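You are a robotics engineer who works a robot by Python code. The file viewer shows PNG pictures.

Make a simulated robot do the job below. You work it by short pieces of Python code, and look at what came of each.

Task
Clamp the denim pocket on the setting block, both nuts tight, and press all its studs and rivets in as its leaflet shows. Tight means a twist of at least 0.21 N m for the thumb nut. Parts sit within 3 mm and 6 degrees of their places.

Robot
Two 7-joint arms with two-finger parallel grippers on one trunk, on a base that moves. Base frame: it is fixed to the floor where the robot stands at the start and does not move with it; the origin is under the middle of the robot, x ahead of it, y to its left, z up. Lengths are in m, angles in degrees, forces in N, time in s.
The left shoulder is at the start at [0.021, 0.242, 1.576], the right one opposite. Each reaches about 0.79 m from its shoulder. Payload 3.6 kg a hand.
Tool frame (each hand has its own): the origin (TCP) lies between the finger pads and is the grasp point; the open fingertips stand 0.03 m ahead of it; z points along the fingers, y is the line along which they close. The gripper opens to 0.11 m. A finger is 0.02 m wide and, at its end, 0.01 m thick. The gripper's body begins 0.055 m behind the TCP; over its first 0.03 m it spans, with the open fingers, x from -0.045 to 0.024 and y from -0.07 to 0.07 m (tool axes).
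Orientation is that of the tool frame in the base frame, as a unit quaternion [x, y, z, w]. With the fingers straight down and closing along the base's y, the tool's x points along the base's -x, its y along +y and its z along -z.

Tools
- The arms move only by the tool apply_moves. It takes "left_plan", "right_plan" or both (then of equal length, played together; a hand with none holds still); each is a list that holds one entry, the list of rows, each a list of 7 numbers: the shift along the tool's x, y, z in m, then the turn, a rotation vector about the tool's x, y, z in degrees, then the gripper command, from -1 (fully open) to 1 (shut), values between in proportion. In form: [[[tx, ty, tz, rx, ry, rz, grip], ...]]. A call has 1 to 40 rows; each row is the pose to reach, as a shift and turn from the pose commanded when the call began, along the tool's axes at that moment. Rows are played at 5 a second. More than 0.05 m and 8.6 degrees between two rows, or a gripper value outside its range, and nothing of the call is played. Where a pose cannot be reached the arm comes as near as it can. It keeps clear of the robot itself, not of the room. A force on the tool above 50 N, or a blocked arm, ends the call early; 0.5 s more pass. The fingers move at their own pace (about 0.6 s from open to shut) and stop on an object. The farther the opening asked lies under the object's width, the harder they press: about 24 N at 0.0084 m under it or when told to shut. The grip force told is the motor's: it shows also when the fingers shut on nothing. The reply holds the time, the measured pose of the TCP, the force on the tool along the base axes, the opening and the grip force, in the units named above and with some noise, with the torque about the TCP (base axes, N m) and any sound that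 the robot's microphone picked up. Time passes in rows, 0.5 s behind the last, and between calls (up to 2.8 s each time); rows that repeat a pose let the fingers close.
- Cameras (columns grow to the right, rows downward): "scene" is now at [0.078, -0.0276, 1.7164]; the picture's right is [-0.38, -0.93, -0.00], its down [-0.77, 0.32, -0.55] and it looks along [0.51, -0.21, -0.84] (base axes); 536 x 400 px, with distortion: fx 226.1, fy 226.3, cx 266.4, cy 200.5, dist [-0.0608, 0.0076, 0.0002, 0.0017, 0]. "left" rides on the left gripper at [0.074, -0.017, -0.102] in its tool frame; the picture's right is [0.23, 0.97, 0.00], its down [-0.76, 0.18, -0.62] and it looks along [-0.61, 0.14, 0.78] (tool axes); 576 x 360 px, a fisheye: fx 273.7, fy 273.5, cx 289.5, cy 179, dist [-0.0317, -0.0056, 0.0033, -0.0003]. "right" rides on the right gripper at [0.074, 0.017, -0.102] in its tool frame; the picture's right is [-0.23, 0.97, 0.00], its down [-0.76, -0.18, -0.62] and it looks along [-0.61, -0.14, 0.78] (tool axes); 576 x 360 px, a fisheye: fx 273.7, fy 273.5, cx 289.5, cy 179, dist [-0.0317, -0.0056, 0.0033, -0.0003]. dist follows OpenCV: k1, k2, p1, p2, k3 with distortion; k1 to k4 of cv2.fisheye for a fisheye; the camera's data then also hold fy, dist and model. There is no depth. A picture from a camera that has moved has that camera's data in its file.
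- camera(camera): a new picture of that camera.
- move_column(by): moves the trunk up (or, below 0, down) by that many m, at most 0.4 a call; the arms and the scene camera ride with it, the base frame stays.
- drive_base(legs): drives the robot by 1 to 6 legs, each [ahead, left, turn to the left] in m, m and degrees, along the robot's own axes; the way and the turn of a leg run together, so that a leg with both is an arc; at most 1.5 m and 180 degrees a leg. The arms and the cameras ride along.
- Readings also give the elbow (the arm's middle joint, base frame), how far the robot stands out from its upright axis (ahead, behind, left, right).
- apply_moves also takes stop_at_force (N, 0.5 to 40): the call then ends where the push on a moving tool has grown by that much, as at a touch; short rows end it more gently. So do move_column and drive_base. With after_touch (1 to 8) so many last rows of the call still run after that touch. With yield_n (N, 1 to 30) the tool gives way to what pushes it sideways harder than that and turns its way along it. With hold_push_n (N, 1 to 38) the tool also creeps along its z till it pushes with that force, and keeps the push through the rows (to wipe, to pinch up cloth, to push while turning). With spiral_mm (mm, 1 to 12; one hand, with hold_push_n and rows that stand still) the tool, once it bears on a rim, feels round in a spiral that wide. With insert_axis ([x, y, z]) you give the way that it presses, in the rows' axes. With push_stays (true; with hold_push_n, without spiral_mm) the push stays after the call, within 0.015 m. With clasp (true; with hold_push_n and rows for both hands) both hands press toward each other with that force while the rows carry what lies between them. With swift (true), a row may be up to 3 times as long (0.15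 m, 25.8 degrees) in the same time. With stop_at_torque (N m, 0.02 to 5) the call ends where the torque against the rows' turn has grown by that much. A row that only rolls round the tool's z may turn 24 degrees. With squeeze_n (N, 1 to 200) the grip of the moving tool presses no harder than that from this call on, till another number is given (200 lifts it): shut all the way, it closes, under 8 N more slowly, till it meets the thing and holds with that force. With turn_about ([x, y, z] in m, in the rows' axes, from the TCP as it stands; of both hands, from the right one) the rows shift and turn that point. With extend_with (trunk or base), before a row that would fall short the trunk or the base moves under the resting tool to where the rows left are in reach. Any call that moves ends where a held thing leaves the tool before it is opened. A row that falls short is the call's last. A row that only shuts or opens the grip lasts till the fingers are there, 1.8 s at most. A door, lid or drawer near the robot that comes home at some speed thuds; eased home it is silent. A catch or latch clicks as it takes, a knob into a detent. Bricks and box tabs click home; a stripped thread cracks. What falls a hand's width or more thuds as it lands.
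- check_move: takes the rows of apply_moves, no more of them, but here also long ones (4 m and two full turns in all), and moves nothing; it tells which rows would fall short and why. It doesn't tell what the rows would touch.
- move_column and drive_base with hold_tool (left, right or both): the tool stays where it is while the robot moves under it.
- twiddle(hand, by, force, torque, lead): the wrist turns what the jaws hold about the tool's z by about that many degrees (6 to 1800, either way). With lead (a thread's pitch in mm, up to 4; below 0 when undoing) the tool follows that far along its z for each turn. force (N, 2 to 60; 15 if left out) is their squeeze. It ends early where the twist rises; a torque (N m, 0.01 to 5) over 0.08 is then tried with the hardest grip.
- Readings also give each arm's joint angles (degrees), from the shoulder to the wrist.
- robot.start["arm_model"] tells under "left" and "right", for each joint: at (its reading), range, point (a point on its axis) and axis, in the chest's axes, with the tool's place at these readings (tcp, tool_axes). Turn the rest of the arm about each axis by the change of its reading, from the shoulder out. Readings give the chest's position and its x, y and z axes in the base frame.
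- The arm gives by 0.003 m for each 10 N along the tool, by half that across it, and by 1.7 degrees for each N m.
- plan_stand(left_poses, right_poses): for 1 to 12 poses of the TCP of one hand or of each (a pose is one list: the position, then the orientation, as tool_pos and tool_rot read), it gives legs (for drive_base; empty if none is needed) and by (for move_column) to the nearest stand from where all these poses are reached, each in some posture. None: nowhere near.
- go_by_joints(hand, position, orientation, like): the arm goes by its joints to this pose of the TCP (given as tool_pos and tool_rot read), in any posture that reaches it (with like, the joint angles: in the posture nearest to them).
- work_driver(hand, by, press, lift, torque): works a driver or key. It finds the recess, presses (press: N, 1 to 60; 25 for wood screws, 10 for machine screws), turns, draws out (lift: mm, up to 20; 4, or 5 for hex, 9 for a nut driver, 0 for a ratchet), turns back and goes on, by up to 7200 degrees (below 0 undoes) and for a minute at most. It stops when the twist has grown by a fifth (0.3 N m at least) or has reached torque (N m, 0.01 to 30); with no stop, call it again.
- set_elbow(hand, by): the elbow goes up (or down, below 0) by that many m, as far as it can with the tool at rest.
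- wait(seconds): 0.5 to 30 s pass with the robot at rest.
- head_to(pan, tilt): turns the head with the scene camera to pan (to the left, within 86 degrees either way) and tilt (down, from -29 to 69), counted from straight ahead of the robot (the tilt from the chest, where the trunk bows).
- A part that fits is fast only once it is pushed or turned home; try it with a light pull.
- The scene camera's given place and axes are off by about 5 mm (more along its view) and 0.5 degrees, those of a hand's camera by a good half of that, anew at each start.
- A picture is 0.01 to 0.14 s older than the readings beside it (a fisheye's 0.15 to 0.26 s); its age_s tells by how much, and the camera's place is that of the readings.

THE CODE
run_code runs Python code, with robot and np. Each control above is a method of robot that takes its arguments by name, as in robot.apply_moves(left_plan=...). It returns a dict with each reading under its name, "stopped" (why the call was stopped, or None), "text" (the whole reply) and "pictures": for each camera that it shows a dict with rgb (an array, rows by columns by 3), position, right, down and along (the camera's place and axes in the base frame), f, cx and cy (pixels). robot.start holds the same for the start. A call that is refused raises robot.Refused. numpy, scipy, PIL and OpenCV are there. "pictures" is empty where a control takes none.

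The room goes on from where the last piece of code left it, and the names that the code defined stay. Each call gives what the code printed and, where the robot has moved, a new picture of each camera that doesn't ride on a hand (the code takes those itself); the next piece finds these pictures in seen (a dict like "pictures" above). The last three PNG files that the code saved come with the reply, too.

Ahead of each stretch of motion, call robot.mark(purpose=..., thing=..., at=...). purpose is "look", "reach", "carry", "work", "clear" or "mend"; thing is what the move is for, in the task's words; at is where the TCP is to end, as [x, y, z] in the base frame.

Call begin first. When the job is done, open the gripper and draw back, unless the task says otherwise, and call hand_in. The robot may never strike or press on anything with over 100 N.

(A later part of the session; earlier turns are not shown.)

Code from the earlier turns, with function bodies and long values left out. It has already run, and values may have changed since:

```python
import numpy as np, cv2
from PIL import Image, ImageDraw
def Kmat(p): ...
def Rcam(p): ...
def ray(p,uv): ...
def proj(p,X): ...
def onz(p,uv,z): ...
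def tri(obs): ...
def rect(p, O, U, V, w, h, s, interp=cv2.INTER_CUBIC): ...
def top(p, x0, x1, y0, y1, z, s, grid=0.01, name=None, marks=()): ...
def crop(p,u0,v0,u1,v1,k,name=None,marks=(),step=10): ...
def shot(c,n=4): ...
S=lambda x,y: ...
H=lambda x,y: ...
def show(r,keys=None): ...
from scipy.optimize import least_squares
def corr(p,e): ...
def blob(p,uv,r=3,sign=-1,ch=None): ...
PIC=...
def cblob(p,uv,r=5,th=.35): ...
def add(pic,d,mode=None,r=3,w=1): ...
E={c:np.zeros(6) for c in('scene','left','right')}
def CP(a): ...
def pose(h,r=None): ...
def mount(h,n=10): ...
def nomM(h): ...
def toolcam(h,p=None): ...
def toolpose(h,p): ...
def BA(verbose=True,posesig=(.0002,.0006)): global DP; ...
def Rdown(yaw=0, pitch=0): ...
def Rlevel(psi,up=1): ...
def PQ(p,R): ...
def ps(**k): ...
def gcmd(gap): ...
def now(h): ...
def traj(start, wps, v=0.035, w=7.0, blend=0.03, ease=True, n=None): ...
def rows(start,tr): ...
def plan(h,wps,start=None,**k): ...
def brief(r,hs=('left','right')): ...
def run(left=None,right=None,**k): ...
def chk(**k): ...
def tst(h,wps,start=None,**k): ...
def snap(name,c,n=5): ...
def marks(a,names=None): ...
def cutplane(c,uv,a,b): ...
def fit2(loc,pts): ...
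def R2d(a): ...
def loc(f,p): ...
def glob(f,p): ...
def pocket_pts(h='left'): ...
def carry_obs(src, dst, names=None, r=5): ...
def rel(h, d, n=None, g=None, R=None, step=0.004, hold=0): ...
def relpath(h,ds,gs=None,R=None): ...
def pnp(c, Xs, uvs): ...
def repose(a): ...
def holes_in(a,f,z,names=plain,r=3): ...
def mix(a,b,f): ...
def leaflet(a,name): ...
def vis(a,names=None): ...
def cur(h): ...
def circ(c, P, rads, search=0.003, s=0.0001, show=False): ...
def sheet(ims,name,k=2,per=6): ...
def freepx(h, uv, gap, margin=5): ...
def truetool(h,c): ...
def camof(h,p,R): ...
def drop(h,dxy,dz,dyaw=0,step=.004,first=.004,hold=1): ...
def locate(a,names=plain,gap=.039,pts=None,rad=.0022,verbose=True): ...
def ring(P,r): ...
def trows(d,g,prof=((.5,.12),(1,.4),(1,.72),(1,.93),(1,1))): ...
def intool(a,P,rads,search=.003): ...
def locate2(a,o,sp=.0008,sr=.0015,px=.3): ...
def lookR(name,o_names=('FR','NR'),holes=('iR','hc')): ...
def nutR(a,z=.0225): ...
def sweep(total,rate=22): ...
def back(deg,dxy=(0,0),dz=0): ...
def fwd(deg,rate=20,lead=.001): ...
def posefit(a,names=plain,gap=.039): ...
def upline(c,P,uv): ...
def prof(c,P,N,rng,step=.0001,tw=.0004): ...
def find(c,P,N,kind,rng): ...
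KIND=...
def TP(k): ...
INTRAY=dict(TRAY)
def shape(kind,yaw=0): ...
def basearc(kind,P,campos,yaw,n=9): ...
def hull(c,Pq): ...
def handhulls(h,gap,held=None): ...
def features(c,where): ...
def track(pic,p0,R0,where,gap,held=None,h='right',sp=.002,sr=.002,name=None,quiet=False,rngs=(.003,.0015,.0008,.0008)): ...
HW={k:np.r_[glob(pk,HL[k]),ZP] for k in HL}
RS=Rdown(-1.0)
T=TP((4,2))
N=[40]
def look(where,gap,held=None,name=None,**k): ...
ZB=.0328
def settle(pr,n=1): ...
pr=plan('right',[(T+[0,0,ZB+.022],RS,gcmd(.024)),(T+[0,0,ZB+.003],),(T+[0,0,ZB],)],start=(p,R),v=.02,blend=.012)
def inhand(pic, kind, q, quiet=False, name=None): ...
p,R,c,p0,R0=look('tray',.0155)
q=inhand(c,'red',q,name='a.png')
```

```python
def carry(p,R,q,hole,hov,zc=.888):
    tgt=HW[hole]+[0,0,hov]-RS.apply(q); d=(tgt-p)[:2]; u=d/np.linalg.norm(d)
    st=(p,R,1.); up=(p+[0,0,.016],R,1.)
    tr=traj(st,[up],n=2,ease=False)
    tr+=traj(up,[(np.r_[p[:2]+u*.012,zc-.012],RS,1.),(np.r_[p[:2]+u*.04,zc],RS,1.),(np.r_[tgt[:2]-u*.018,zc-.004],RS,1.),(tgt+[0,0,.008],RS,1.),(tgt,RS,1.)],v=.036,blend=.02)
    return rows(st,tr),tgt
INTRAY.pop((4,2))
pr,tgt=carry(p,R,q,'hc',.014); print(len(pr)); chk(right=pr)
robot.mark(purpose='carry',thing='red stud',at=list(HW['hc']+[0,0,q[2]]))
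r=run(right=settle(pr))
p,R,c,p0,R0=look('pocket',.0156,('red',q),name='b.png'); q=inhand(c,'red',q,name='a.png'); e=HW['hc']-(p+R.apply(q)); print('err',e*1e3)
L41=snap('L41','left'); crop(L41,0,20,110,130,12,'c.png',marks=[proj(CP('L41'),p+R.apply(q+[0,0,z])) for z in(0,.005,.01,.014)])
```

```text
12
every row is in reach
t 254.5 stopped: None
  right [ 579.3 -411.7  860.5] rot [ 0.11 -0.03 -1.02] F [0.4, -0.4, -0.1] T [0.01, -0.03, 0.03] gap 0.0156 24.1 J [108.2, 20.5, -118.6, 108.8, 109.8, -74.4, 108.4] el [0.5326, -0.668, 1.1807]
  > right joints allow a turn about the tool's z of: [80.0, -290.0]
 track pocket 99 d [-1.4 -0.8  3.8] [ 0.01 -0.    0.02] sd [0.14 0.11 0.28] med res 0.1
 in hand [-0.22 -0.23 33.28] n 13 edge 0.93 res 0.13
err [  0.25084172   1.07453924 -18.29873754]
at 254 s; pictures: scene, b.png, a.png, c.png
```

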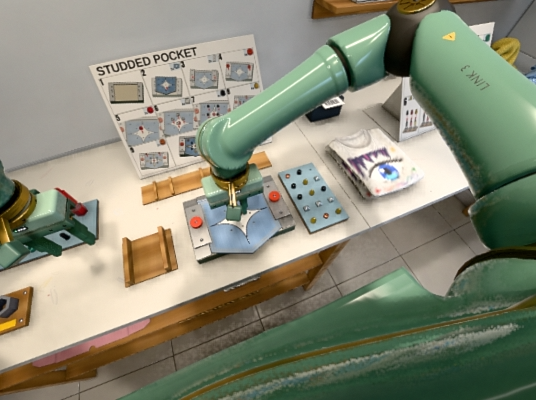

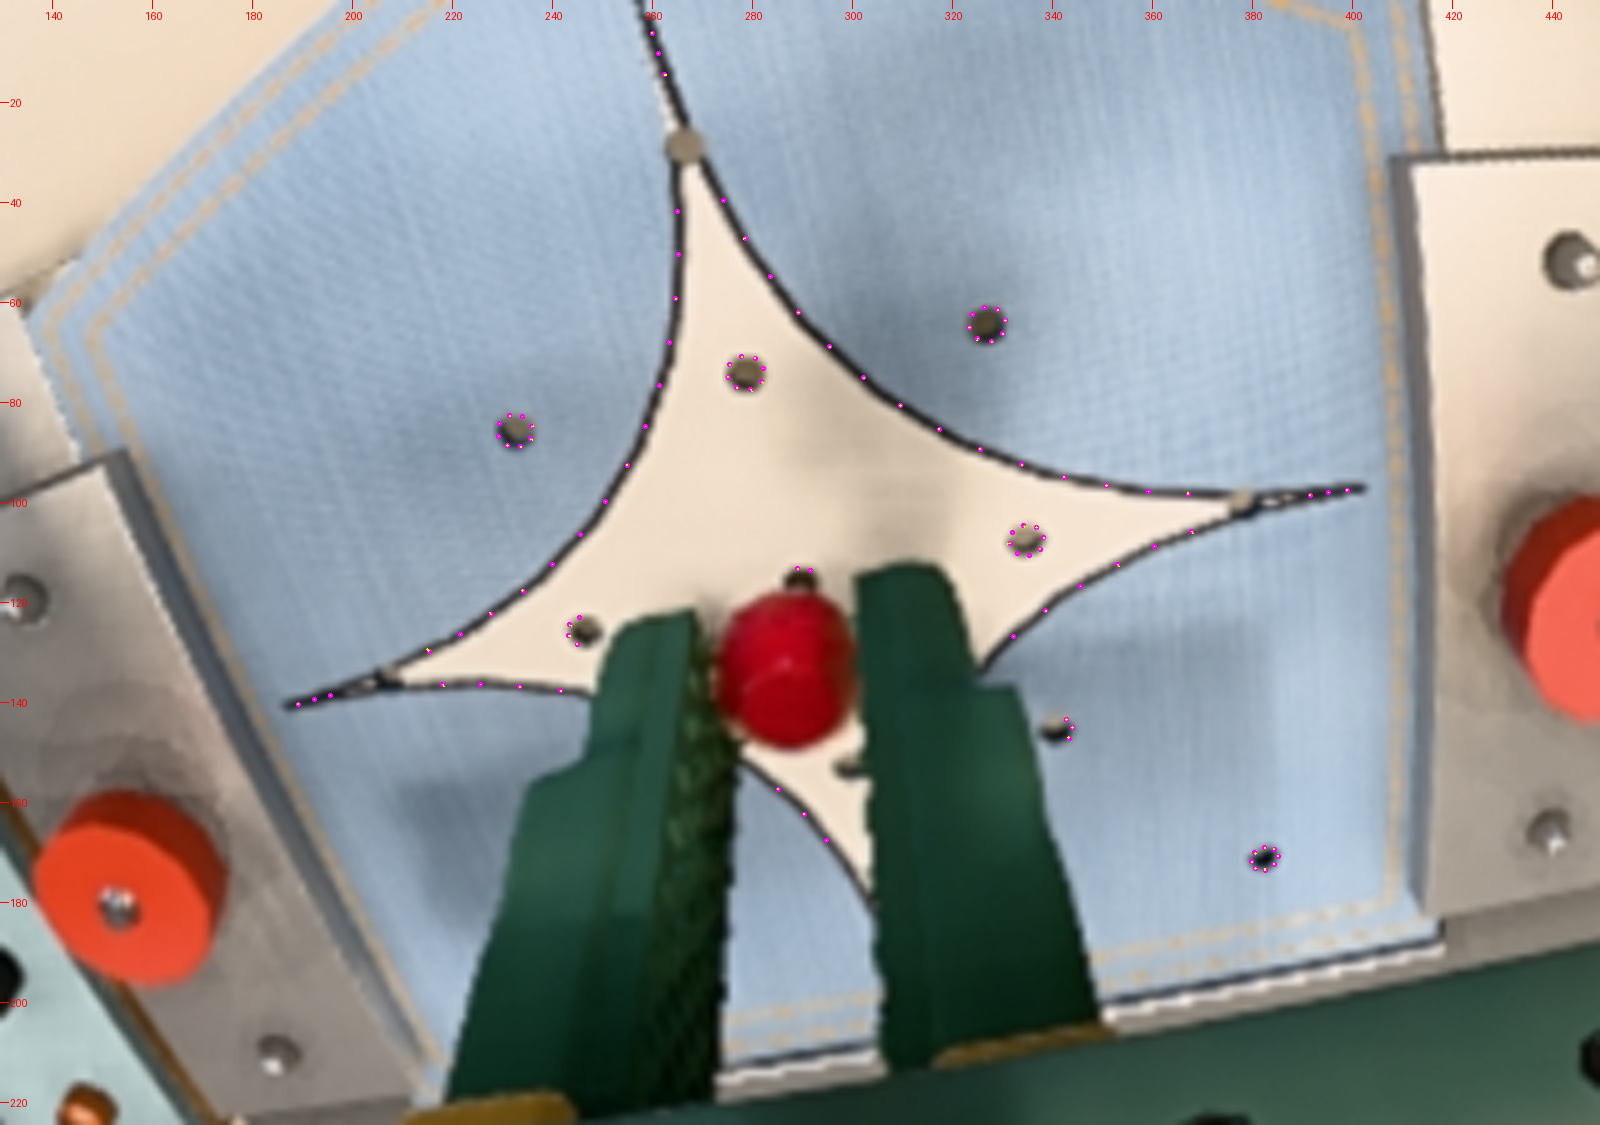

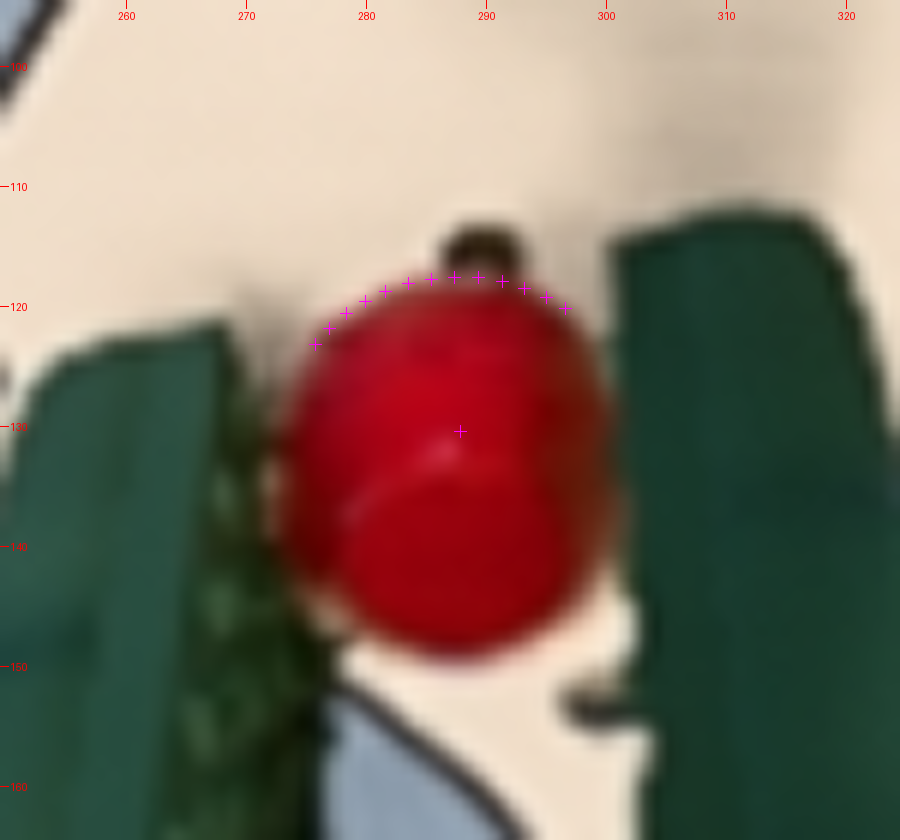

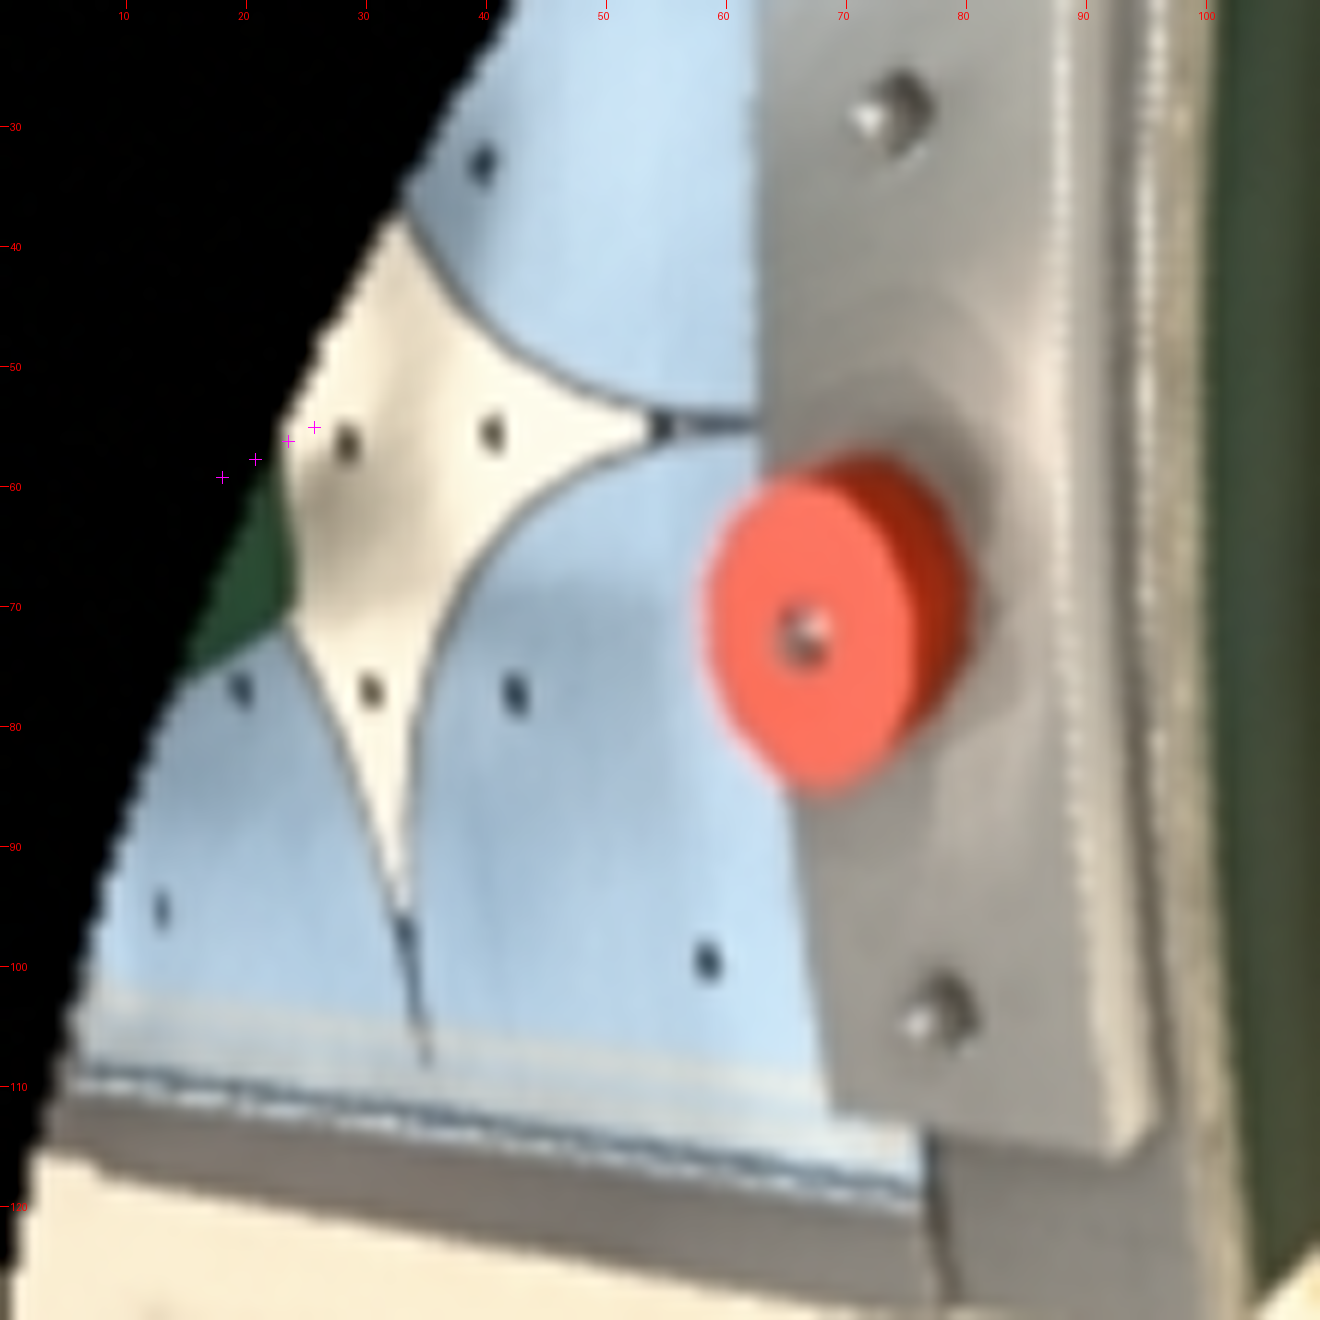

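```python
import inspect
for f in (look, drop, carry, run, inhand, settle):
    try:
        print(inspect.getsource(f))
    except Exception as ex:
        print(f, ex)
print(q, HW['hc'], where, KIND)
p,R,c,p0,R0=look(where['pocket'],0.0156,held=('red',q),name='a.png')
e=HW['hc']-(p+R.apply(q)); print(e*1000, (p-p0)*1000)
```

```text
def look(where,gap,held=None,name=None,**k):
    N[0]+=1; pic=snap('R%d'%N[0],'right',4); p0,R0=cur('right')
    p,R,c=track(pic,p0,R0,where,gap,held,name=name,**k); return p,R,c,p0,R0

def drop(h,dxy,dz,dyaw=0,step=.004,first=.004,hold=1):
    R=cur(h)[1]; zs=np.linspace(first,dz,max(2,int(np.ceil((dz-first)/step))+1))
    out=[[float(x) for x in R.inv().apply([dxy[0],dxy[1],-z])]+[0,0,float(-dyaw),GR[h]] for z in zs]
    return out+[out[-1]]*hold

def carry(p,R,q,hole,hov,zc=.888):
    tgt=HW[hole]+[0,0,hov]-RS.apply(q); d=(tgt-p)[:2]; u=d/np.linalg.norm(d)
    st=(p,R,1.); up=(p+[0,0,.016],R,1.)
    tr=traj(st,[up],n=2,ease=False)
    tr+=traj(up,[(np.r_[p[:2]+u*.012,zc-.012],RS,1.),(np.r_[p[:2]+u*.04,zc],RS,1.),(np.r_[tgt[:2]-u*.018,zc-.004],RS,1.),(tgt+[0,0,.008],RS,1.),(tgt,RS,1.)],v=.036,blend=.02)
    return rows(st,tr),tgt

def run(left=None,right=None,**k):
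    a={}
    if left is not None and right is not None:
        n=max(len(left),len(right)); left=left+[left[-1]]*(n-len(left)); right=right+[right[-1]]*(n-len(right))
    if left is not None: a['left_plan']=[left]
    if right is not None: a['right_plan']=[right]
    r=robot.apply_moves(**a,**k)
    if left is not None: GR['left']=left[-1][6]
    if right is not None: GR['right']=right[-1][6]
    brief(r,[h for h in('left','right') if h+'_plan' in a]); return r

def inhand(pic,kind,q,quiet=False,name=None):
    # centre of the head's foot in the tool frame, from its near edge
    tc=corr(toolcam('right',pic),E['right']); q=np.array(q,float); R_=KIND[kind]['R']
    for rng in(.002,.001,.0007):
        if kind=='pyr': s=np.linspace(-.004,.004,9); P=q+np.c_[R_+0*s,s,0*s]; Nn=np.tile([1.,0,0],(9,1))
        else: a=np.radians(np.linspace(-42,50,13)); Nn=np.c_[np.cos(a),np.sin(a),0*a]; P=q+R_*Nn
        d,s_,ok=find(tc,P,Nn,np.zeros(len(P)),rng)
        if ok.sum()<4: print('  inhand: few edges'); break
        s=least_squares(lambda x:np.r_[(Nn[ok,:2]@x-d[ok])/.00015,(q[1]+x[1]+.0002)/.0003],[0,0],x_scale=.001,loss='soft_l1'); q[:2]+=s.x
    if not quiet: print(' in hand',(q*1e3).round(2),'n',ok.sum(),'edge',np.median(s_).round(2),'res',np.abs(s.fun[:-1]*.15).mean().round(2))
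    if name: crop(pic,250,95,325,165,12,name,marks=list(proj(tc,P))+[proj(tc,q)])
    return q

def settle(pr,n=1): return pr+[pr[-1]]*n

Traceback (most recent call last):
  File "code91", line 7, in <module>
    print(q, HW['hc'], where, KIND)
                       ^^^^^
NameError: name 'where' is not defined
at 254 s; pictures: none, as the robot has not moved
```

```python
print(q, HW['hc'], KIND)
p,R,c,p0,R0=look('pocket',0.0156,held=('red',q),name='a.png')
e=HW['hc']-(p+R.apply(q)); print(e*1000, (p-p0)*1000)
```

```text
[-0.00021748 -0.00023331  0.03328386] [ 0.57734014 -0.41171036  0.8121    ] {'red': {'R': 0.008, 'h': 0.007, 'H': 0.0115, 'r': 0.0045}, 'blk': {'R': 0.007, 'h': 0.007, 'H': 0.0135, 'r': 0.003}, 'con': {'R': 0.007, 'h': 0.007, 'H': 0.0178, 'r': 0.0012}, 'pyr': {'R': 0.0065, 'h': 0.007, 'H': 0.0138, 'r': 0.0005}, 'riv': {'R': 0.00625, 'h': 0.007, 'H': 0.0095, 'r': 0.0025}}
 track pocket 99 d [-1.5 -0.8  3.8] [ 0.01 -0.    0.02] sd [0.14 0.11 0.28] med res 0.09
[  0.26194731   1.0739532  -18.31277394] [-1.45076606 -0.80923905  3.79393431]
at 254 s; pictures: a.png
```

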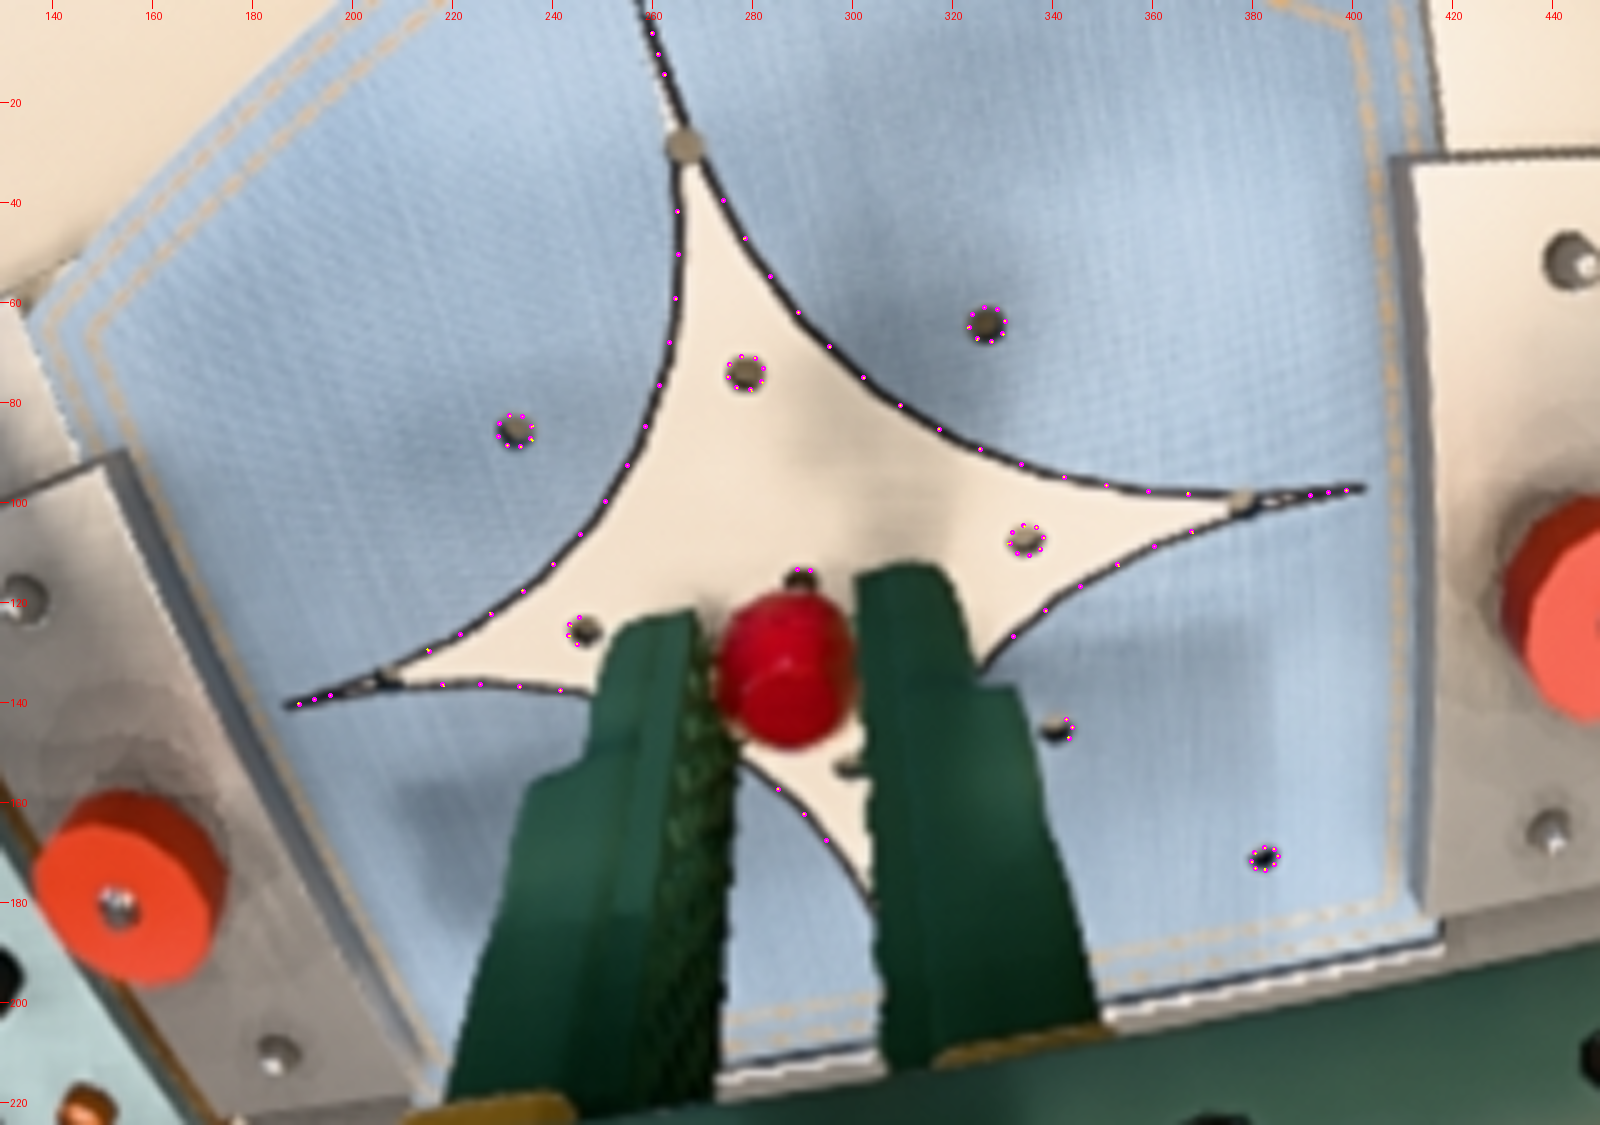

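```python
rr=robot.camera(camera='right'); print(rr['text']); print({k:v for k,v in rr['pictures']['right'].items() if k!='rgb'})
print(p0,p, N)
print({k:(v*1e3).round(1).tolist() for k,v in HW.items()})
pl=snap('Lx1','left',4); Image.fromarray(pl['rgb'].astype(np.uint8)).resize((1152,720)).save('b.png')
```

```text
taken
{'position': array([ 0.5053, -0.3934,  0.9627]), 'right': array([0.2431, 0.9699, 0.002 ]), 'down': array([ 0.7582, -0.1914,  0.6232]), 'along': array([ 0.605 , -0.1499, -0.782 ]), 'f': 273.7, 'cx': 289.5, 'cy': 179.0, 'fy': 273.5, 'dist': array([-0.0317, -0.0056,  0.0033, -0.0003]), 'model': 'fisheye', 'age_s': 0.208}
[ 0.57833675 -0.41181102  0.85990327] [ 0.57688599 -0.41262026  0.86369721] [45]
{'hc': [577.3, -411.7, 812.1], 'iN': [549.3, -411.2, 812.1], 'iF': [605.3, -412.2, 812.1], 'iL': [577.8, -383.7, 812.1], 'iR': [576.9, -439.7, 812.1], 'dNL': [549.8, -383.2, 812.1], 'dNR': [548.9, -439.2, 812.1], 'dFL': [605.8, -384.2, 812.1], 'dFR': [604.8, -440.2, 812.1], 'oN': [521.3, -410.7, 812.1], 'oF': [633.3, -412.7, 812.1], 'oL': [578.3, -355.7, 812.1], 'oR': [576.4, -467.7, 812.1], 'rL': [634.3, -356.7, 812.1], 'rR': [632.4, -468.7, 812.1]}
at 254 s; pictures: b.png
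```

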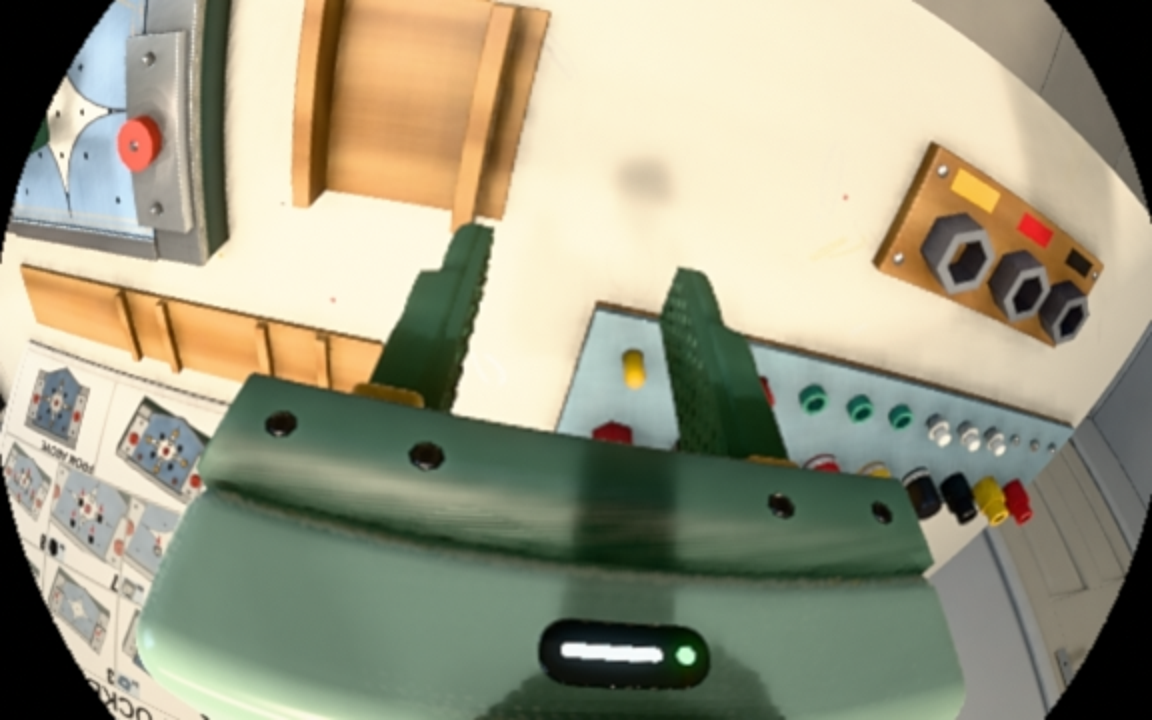

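```python
print(list(PIC)[-40:])
for nme in list(PIC)[-30:]:
    cn,pic=PIC[nme]
    if cn not in('right','left'): continue
    pp,RR=toolpose(cn,pic)
    print(nme,cn,(pp*1e3).round(1),(RR*Rdown().inv()).as_euler('xyz',degrees=True).round(1),pic.get('age_s'))
    try: track(pic,pp,RR,'pocket',.04,None,h=cn)
    except Exception as ex: print('   ',ex)
```

```text
['R16', 'S16', 'R17', 'R18', 'L18', 'S18', 'R19', 'S19', 'R20', 'S20', 'R21', 'R22', 'R23', 'R24', 'R25', 'R26', 'S26', 'R27', 'S27', 'R28', 'S28', 'R29', 'R30', 'S30', 'R31', 'R32', 'R33', 'R34', 'R35', 'R36', 'R37', 'S37', 'R41', 'S40', 'R42', 'R43', 'R44', 'L41', 'R45', 'Lx1']
R21 right [ 587.9 -510.8  860.8] [  0.1  -0.3 -71.5] 0.198
 track pocket 9 d [-2.  -1.5 -0.1] [-0.    0.01  0.05] sd [0.25 0.39 1.74] med res 0.25
R22 right [ 587.8 -510.4  859.8] [ -0.7   0.2 -62.8] 0.222
 track pocket 35 d [-1.   3.  -0.1] [ 0.   -0.01  0.01] sd [0.17 0.17 0.51] med res 0.13
R23 right [ 586.4 -508.1  859.5] [  0.8  -0.2 101.9] 0.213
 track pocket 10 d [ 0.8 -0.2 -1.3] [-0.01  0.01 -0.01] sd [0.21 1.42 1.76] med res 0.12
R24 right [ 587.7 -508.3  858.1] [ 0.6  0.2 84. ] 0.217
 track pocket 4 d [-2.6 -2.8 -1.4] [-0.01  0.   -0.  ] sd [0.48 2.93 3.31] med res 0.11
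R25 right [ 587.5 -508.1  857.5] [ 0.8  0.3 59.4] 0.212
 track pocket 28 d [-0.3 -0.9 -0.6] [-0.01 -0.03  1.07] sd [0.35 0.41 0.52] med res 0.15
R26 right [ 755.2 -486.4  838.9] [  0.    0.4 103.3] 0.208
    too many indices for array: array is 1-dimensional, but 2 were indexed
R27 right [ 755.2 -486.4  838.9] [  0.    0.4 103.3] 0.208
    too many indices for array: array is 1-dimensional, but 2 were indexed
R28 right [ 754.2 -487.2  840.5] [ -0.2   0.4 103.2] 0.211
 track pocket 5 d [ 0.8 -1.4 -0.4] [-0.    0.01  0.01] sd [0.98 0.71 0.94] med res 0.07
R29 right [ 747.4 -440.4  820.8] [-1.000e-01  4.000e-01  1.036e+02] 0.201
 track pocket 24 d [ 0.  -2.   1.1] [ 0.    0.02 -0.01] sd [0.74 0.44 0.71] med res 0.14
R30 right [ 590.1 -311.1  876.7] [ 1.000e-01 -1.000e-01  1.036e+02] 0.215
 track pocket 23 d [-0.2 -2.5  3.4] [-0.   -0.01  0.05] sd [0.2  0.25 0.71] med res 0.13
R31 right [ 591.3 -313.2  870.3] [ -0.   -0.2 103.6] 0.208
 track pocket 25 d [ 1.  -0.7  1. ] [-0.   -0.01  0.02] sd [0.18 0.22 0.61] med res 0.1
R32 right [ 591.  -312.1  858. ] [  0.   -0.2 103.6] 0.225
 track pocket 27 d [-0.4 -1.8  0.9] [-0.   -0.01  0.04] sd [0.17 0.2  0.55] med res 0.1
R33 right [ 591.1 -315.1  858.2] [  0.2   0.2 -76.5] 0.202
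 track pocket 3 d [-1.6 -0.4  0.7] [-0.    0.   -0.01] sd [0.47 1.51 1.61] med res 0.2
R34 right [ 589.8 -311.9  857.7] [  0.    0.  -16.3] 0.228
 track pocket 124 d [-1.3 -1.5 -1.4] [0.04 0.   1.65] sd [0.23 0.24 0.39] med res 0.13
R35 right [ 590.6 -313.1  854.3] [  0.2  -0.1 -16.8] 0.222
 track pocket 124 d [-0.4 -0.7 -0.5] [ 0.02 -0.09  1.23] sd [0.27 0.25 0.38] med res 0.14
R36 right [ 589.9 -313.6  854.4] [ 0.  -0.4 64.2] 0.215
 track pocket 63 d [-0.2 -1.3 -1.2] [ 0.02 -0.01 -1.49] sd [0.23 0.15 0.41] med res 0.09
R37 right [ 589.6 -312.9  853.5] [ 0.1 -0.2 28.7] 0.216
 track pocket 138 d [-0.  -1.4 -0.6] [0.02 0.02 0.37] sd [0.19 0.14 0.34] med res 0.09
R41 right [ 649.6 -654.5  888.4] [ 0.2 -0.1 -1.7] 0.198
    incompatible dimensions for cross product
(dimension must be 2 or 3)
R42 right [ 655.8 -653.3  829.3] [ 0.  -0.1 -1.1] 0.21
    incompatible dimensions for cross product
(dimension must be 2 or 3)
R43 right [ 656.5 -653.3  829.5] [ 0.1 -0.  -1.1] 0.214
    incompatible dimensions for cross product
(dimension must be 2 or 3)
R44 right [ 579.3 -411.7  860.5] [ 0.1 -0.  -1. ] 0.208
 track pocket 90 d [-2.4 -0.9  3.2] [-0.01 -0.    0.04] sd [0.17 0.12 0.37] med res 0.1
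L41 left [590.2 -91.7 931. ] [ 0.2 -0.2  0.1] 0.227
 track pocket 2 d [-1.3 -2.3  0.8] [-0.02  0.01 -0.02] sd [1.47 2.57 2.19] med res 0.09
R45 right [ 579.3 -411.7  860.5] [ 0.1 -0.  -1. ] 0.208
 track pocket 90 d [-2.4 -0.9  3.2] [-0.01 -0.    0.03] sd [0.17 0.12 0.37] med res 0.1
Lx1 left [590.2 -91.7 931. ] [ 0.2 -0.2  0.1] 0.227
 track pocket 2 d [-1.3 -2.3  0.8] [-0.02  0.01 -0.02] sd [1.47 2.57 2.19] med res 0.09
at 254 s; pictures: none, as the robot has not moved
```

```python
r=robot.wait(seconds=.5); brief(r,['right'])
p,R,c,p0,R0=look('pocket',0.0156,held=('red',q),name='a.png')
q=inhand(c,'red',q,name='b.png')
e=HW['hc']-(p+R.apply(q)); print(e*1000, (p-p0)*1000)
```

```text
t 255.0 stopped: None
  right [ 578.8 -411.2  860. ] rot [ 0.13 -0.01 -1.01] F [1.2, -0.2, 0.4] T [-0.01, -0.01, 0.02] gap 0.0156 23.2 J [108.1, 20.4, -118.6, 108.9, 109.7, -74.4, 108.5] el [0.5318, -0.6668, 1.1789]
 track pocket 96 d [-1.5 -0.6 -0.3] [ 0.04 -0.01  0.02] sd [0.14 0.12 0.29] med res 0.13
 in hand [-0.35 -0.34 33.28] n 13 edge 0.95 res 0.05
[  0.59896034   0.3424237  -14.36279047] [-1.45233659 -0.6014337  -0.29020706]
at 255 s; pictures: scene, a.png, b.png
```

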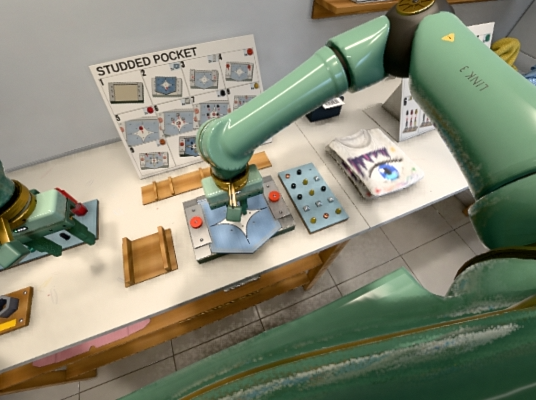

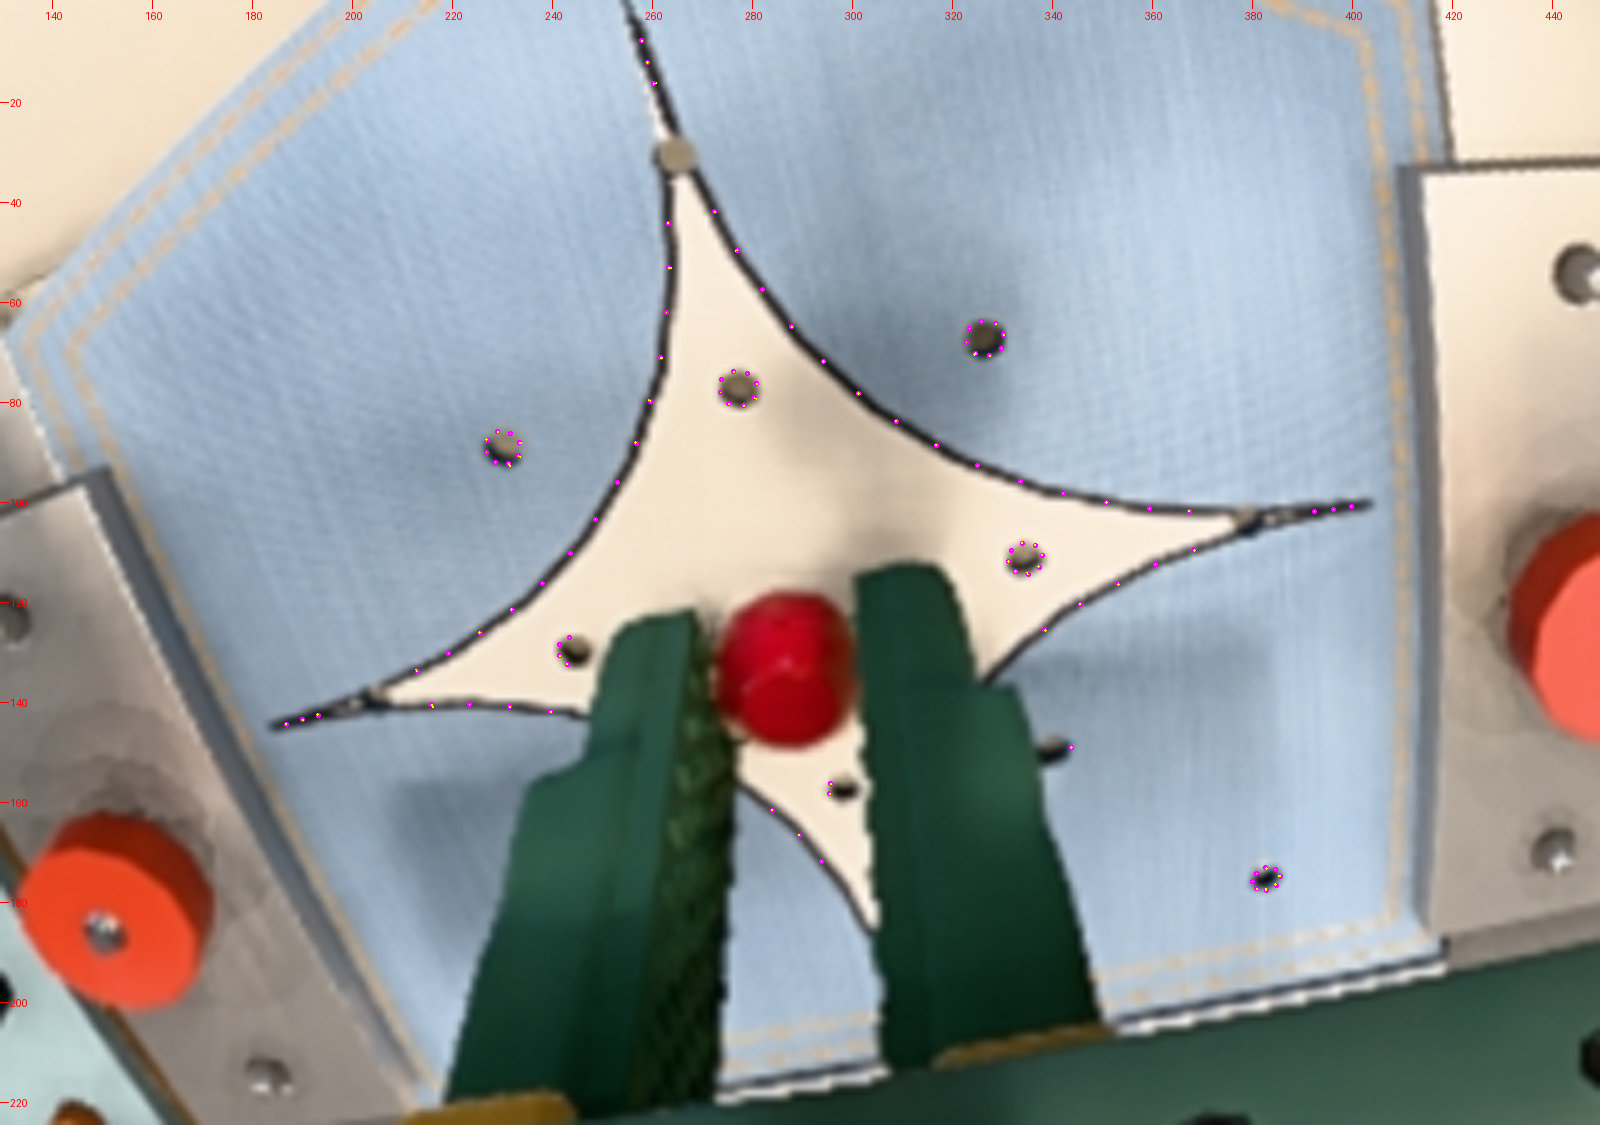

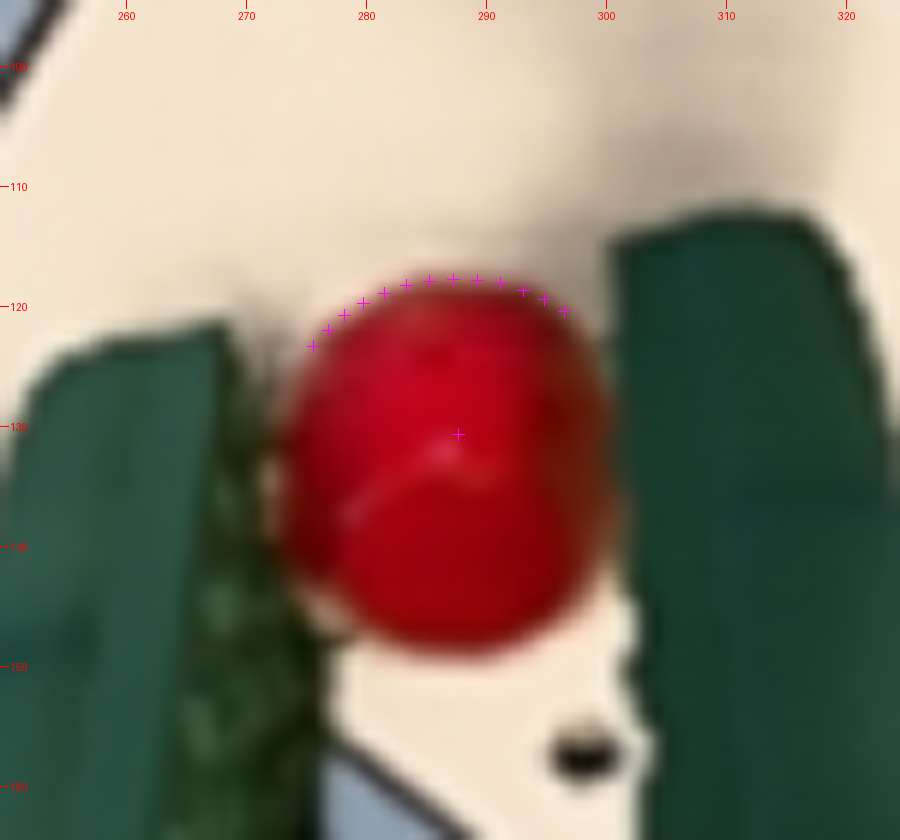

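```python
robot.mark(purpose='carry',thing='red stud',at=[float(x) for x in p0+e])
r=run(right=drop('right',e[:2],-e[2]+.001,step=.002,first=.002),stop_at_force=4)
p,R,c,p0,R0=look('pocket',0.0156,held=('red',q),name='a.png')
q2=inhand(c,'red',q,name='b.png')
e=HW['hc']-(p+R.apply(q)); print(e*1000, (p-p0)*1000)
```

```text
t 256.9 stopped: None
  right [ 579.7 -410.9  842.8] rot [ 0.16  0.04 -1.02] F [-0.4, 0.4, 0.8] T [0.0, -0.01, -0.02] gap 0.0156 23.8 J [106.1, 19.9, -119.2, 107.5, 107.5, -73.3, 108.2] el [0.5331, -0.662, 1.1668]
  > right joints allow a turn about the tool's z of: [80.0, -290.0]
 track pocket 88 d [-2.3 -0.6  2.8] [0.   0.   0.02] sd [0.16 0.1  0.32] med res 0.12
 in hand [-0.3  -0.38 33.28] n 13 edge 0.96 res 0.07
[-0.12570847  0.1397444  -0.47429909] [-2.31436486 -0.62043122  2.80657203]
at 257 s; pictures: scene, a.png, b.png
```

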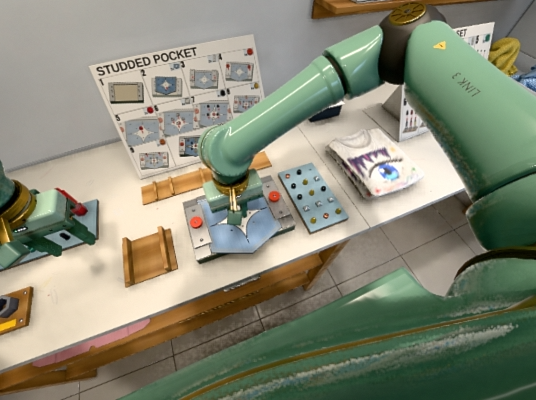

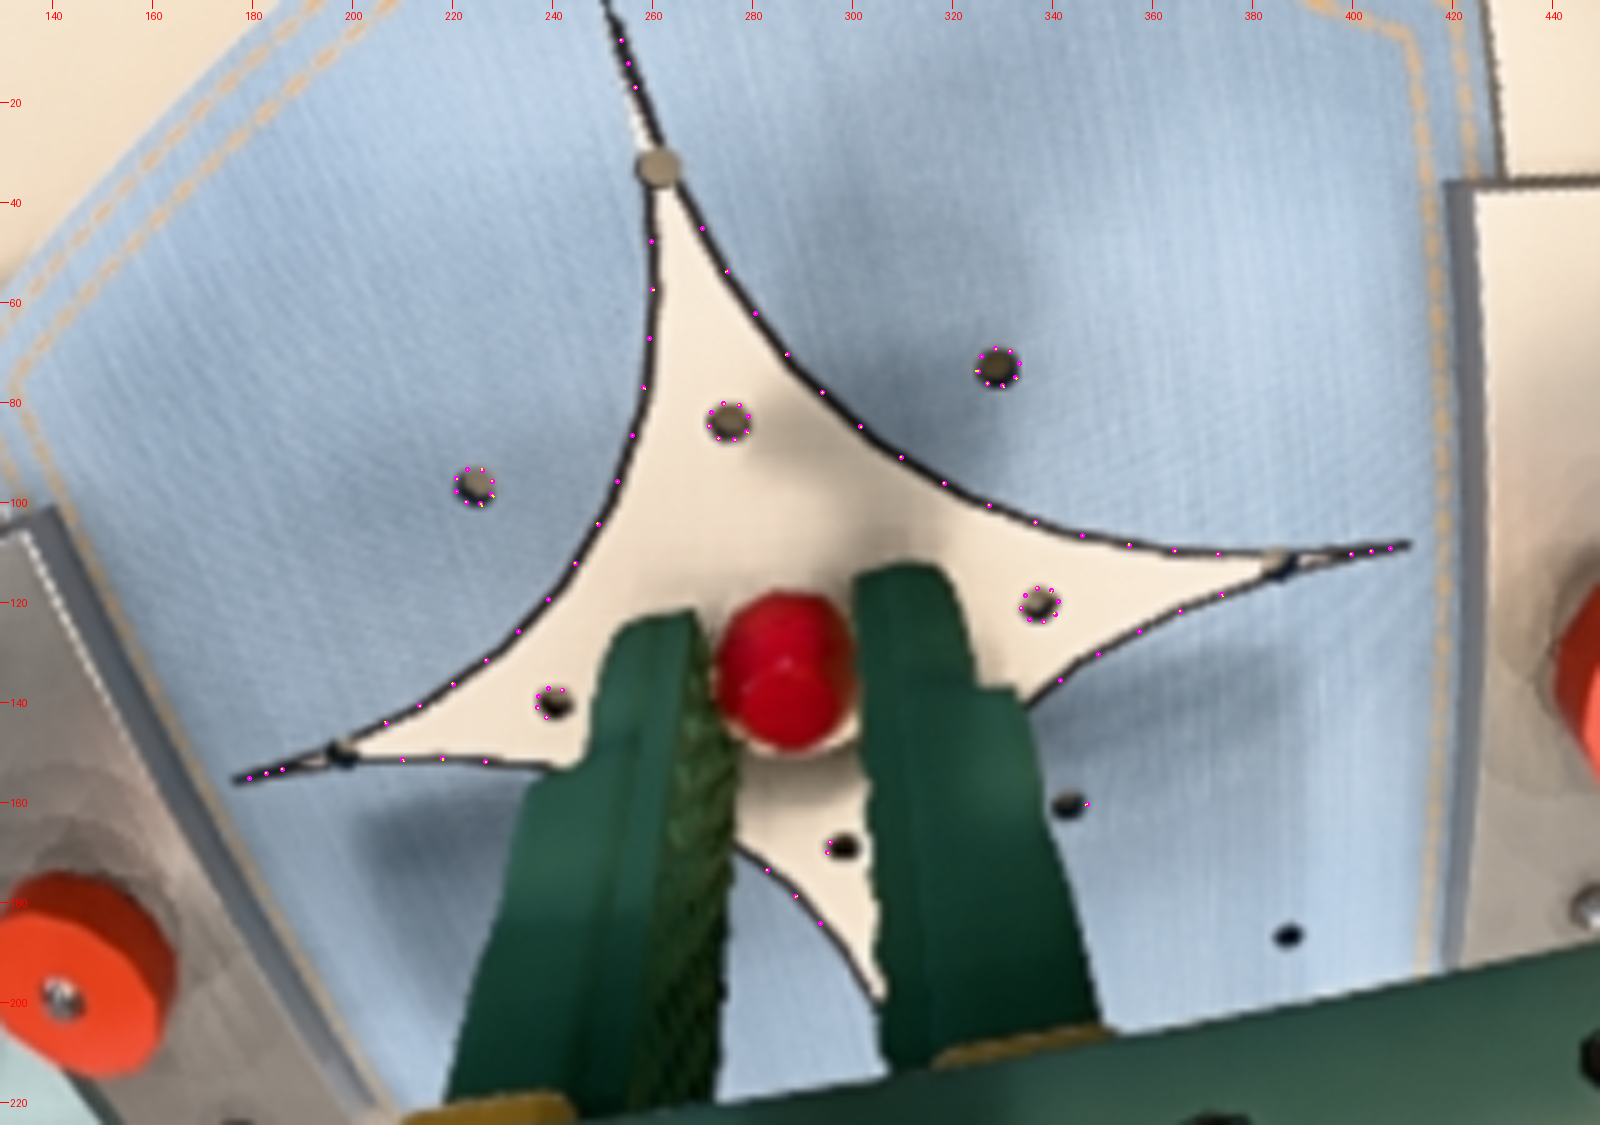

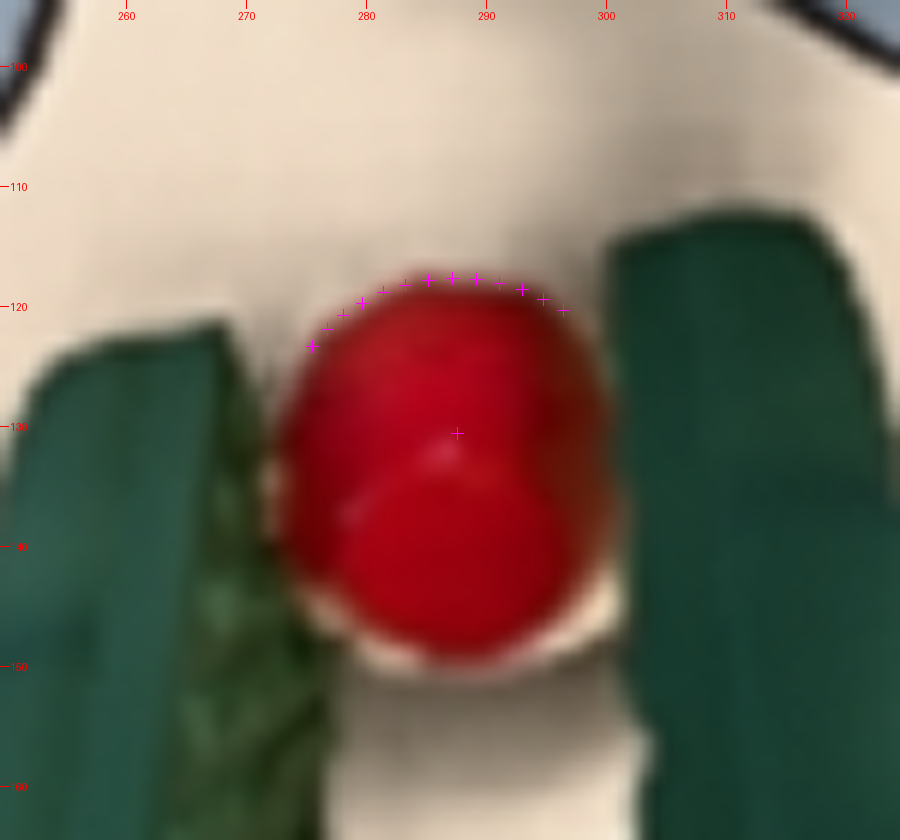

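```python
print(r['text'])
r=robot.wait(seconds=.5); brief(r,['right']); print(r['text'])
p,R,c,p0,R0=look('pocket',0.0156,held=('red',q),name='a.png')
q2=inhand(c,'red',q,name='b.png')
e=HW['hc']-(p+R.apply(q)); print(e*1000, (p-p0)*1000)
```

```text
clock: 256.9
left_tool_pos: [0.5883, -0.0913, 0.9303]
left_tool_rot: [0.0, 1.0, 0.002, 0.0]
left_contact_force: [0.7, -0.5, 0.3]
left_ft_torque: [-0.03, 0.01, -0.01]
left_finger_gap: 0.0525
left_finger_force: 0.0
left_joint angles: [115.2, 55.0, -114.3, 119.2, 118.1, -90.0, 89.0]
left_elbow: [0.4318, 0.1404, 1.1906]
right_tool_pos: [0.5793, -0.411, 0.8433]
right_tool_rot: [0.009, 1.0, 0.001, -0.001]
right_contact_force: [-0.4, 0.4, 0.8]
right_ft_torque: [0.0, -0.01, -0.02]
right_finger_gap: 0.0156
right_finger_force: 23.8
right_joint angles: [106.1, 19.9, -119.2, 107.5, 107.5, -73.3, 108.2]
right_elbow: [0.5331, -0.662, 1.1668]
right joints allow a turn about the tool's z of: [80.0, -290.0]
trunk travel left (down, up): [-0.268, 0.495]
robot x, y, heading: [0.1482, -0.3433, -0.2]
stands out: [0.492, 0.309, 0.554, 0.392]
chest position: [0.2152, -0.3393, 1.1555]
chest axes: [[0.9841, -0.0024, -0.1776], [0.0024, 1.0, -0.0001], [0.1776, -0.0003, 0.9841]]
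head pan, tilt: [-22.2, 56.7]
t 257.4 stopped: None
  right [ 579.5 -411.   842.9] rot [ 0.16  0.04 -1.02] F [0.4, 0.2, -0.4] T [0.03, 0.0, 0.04] gap 0.0156 24.0 J [106.1, 19.9, -119.2, 107.5, 107.5, -73.4, 108.2] el [0.5331, -0.662, 1.1668]
clock: 257.4
left_tool_pos: [0.5882, -0.0914, 0.9304]
left_tool_rot: [0.0, 1.0, 0.002, 0.0]
left_contact_force: [-0.2, 0.6, -0.2]
left_mean force: [-0.28, 0.68, -0.07]
left_ft_torque: [0.0, -0.01, 0.01]
left_finger_gap: 0.0525
left_finger_force: 0.0
left_joint angles: [115.2, 55.0, -114.3, 119.2, 118.1, -90.0, 89.0]
left_elbow: [0.4318, 0.1404, 1.1906]
right_tool_pos: [0.5792, -0.4111, 0.8434]
right_tool_rot: [0.009, 1.0, 0.001, -0.001]
right_contact_force: [0.4, 0.2, -0.4]
right_mean force: [0.08, 0.02, -0.42]
right_ft_torque: [0.03, 0.0, 0.04]
right_finger_gap: 0.0156
right_finger_force: 24.0
right_joint angles: [106.1, 19.9, -119.2, 107.5, 107.5, -73.4, 108.2]
right_elbow: [0.5331, -0.662, 1.1668]
trunk travel left (down, up): [-0.268, 0.495]
robot x, y, heading: [0.1482, -0.3433, -0.2]
stands out: [0.492, 0.309, 0.554, 0.392]
chest position: [0.2151, -0.3393, 1.1555]
chest axes: [[0.9841, -0.0024, -0.1775], [0.0024, 1.0, -0.0001], [0.1775, -0.0003, 0.9841]]
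head pan, tilt: [-22.2, 56.7]
 track pocket 90 d [-1.8 -0.6  0.9] [0.   0.01 0.01] sd [0.15 0.09 0.31] med res 0.1
 in hand [-0.25 -0.36 33.28] n 13 edge 1.06 res 0.09
[-0.49338538  0.23777434  1.28583116] [-1.79161722 -0.60958222  0.94639132]
at 258 s; pictures: scene, a.png, b.png
```

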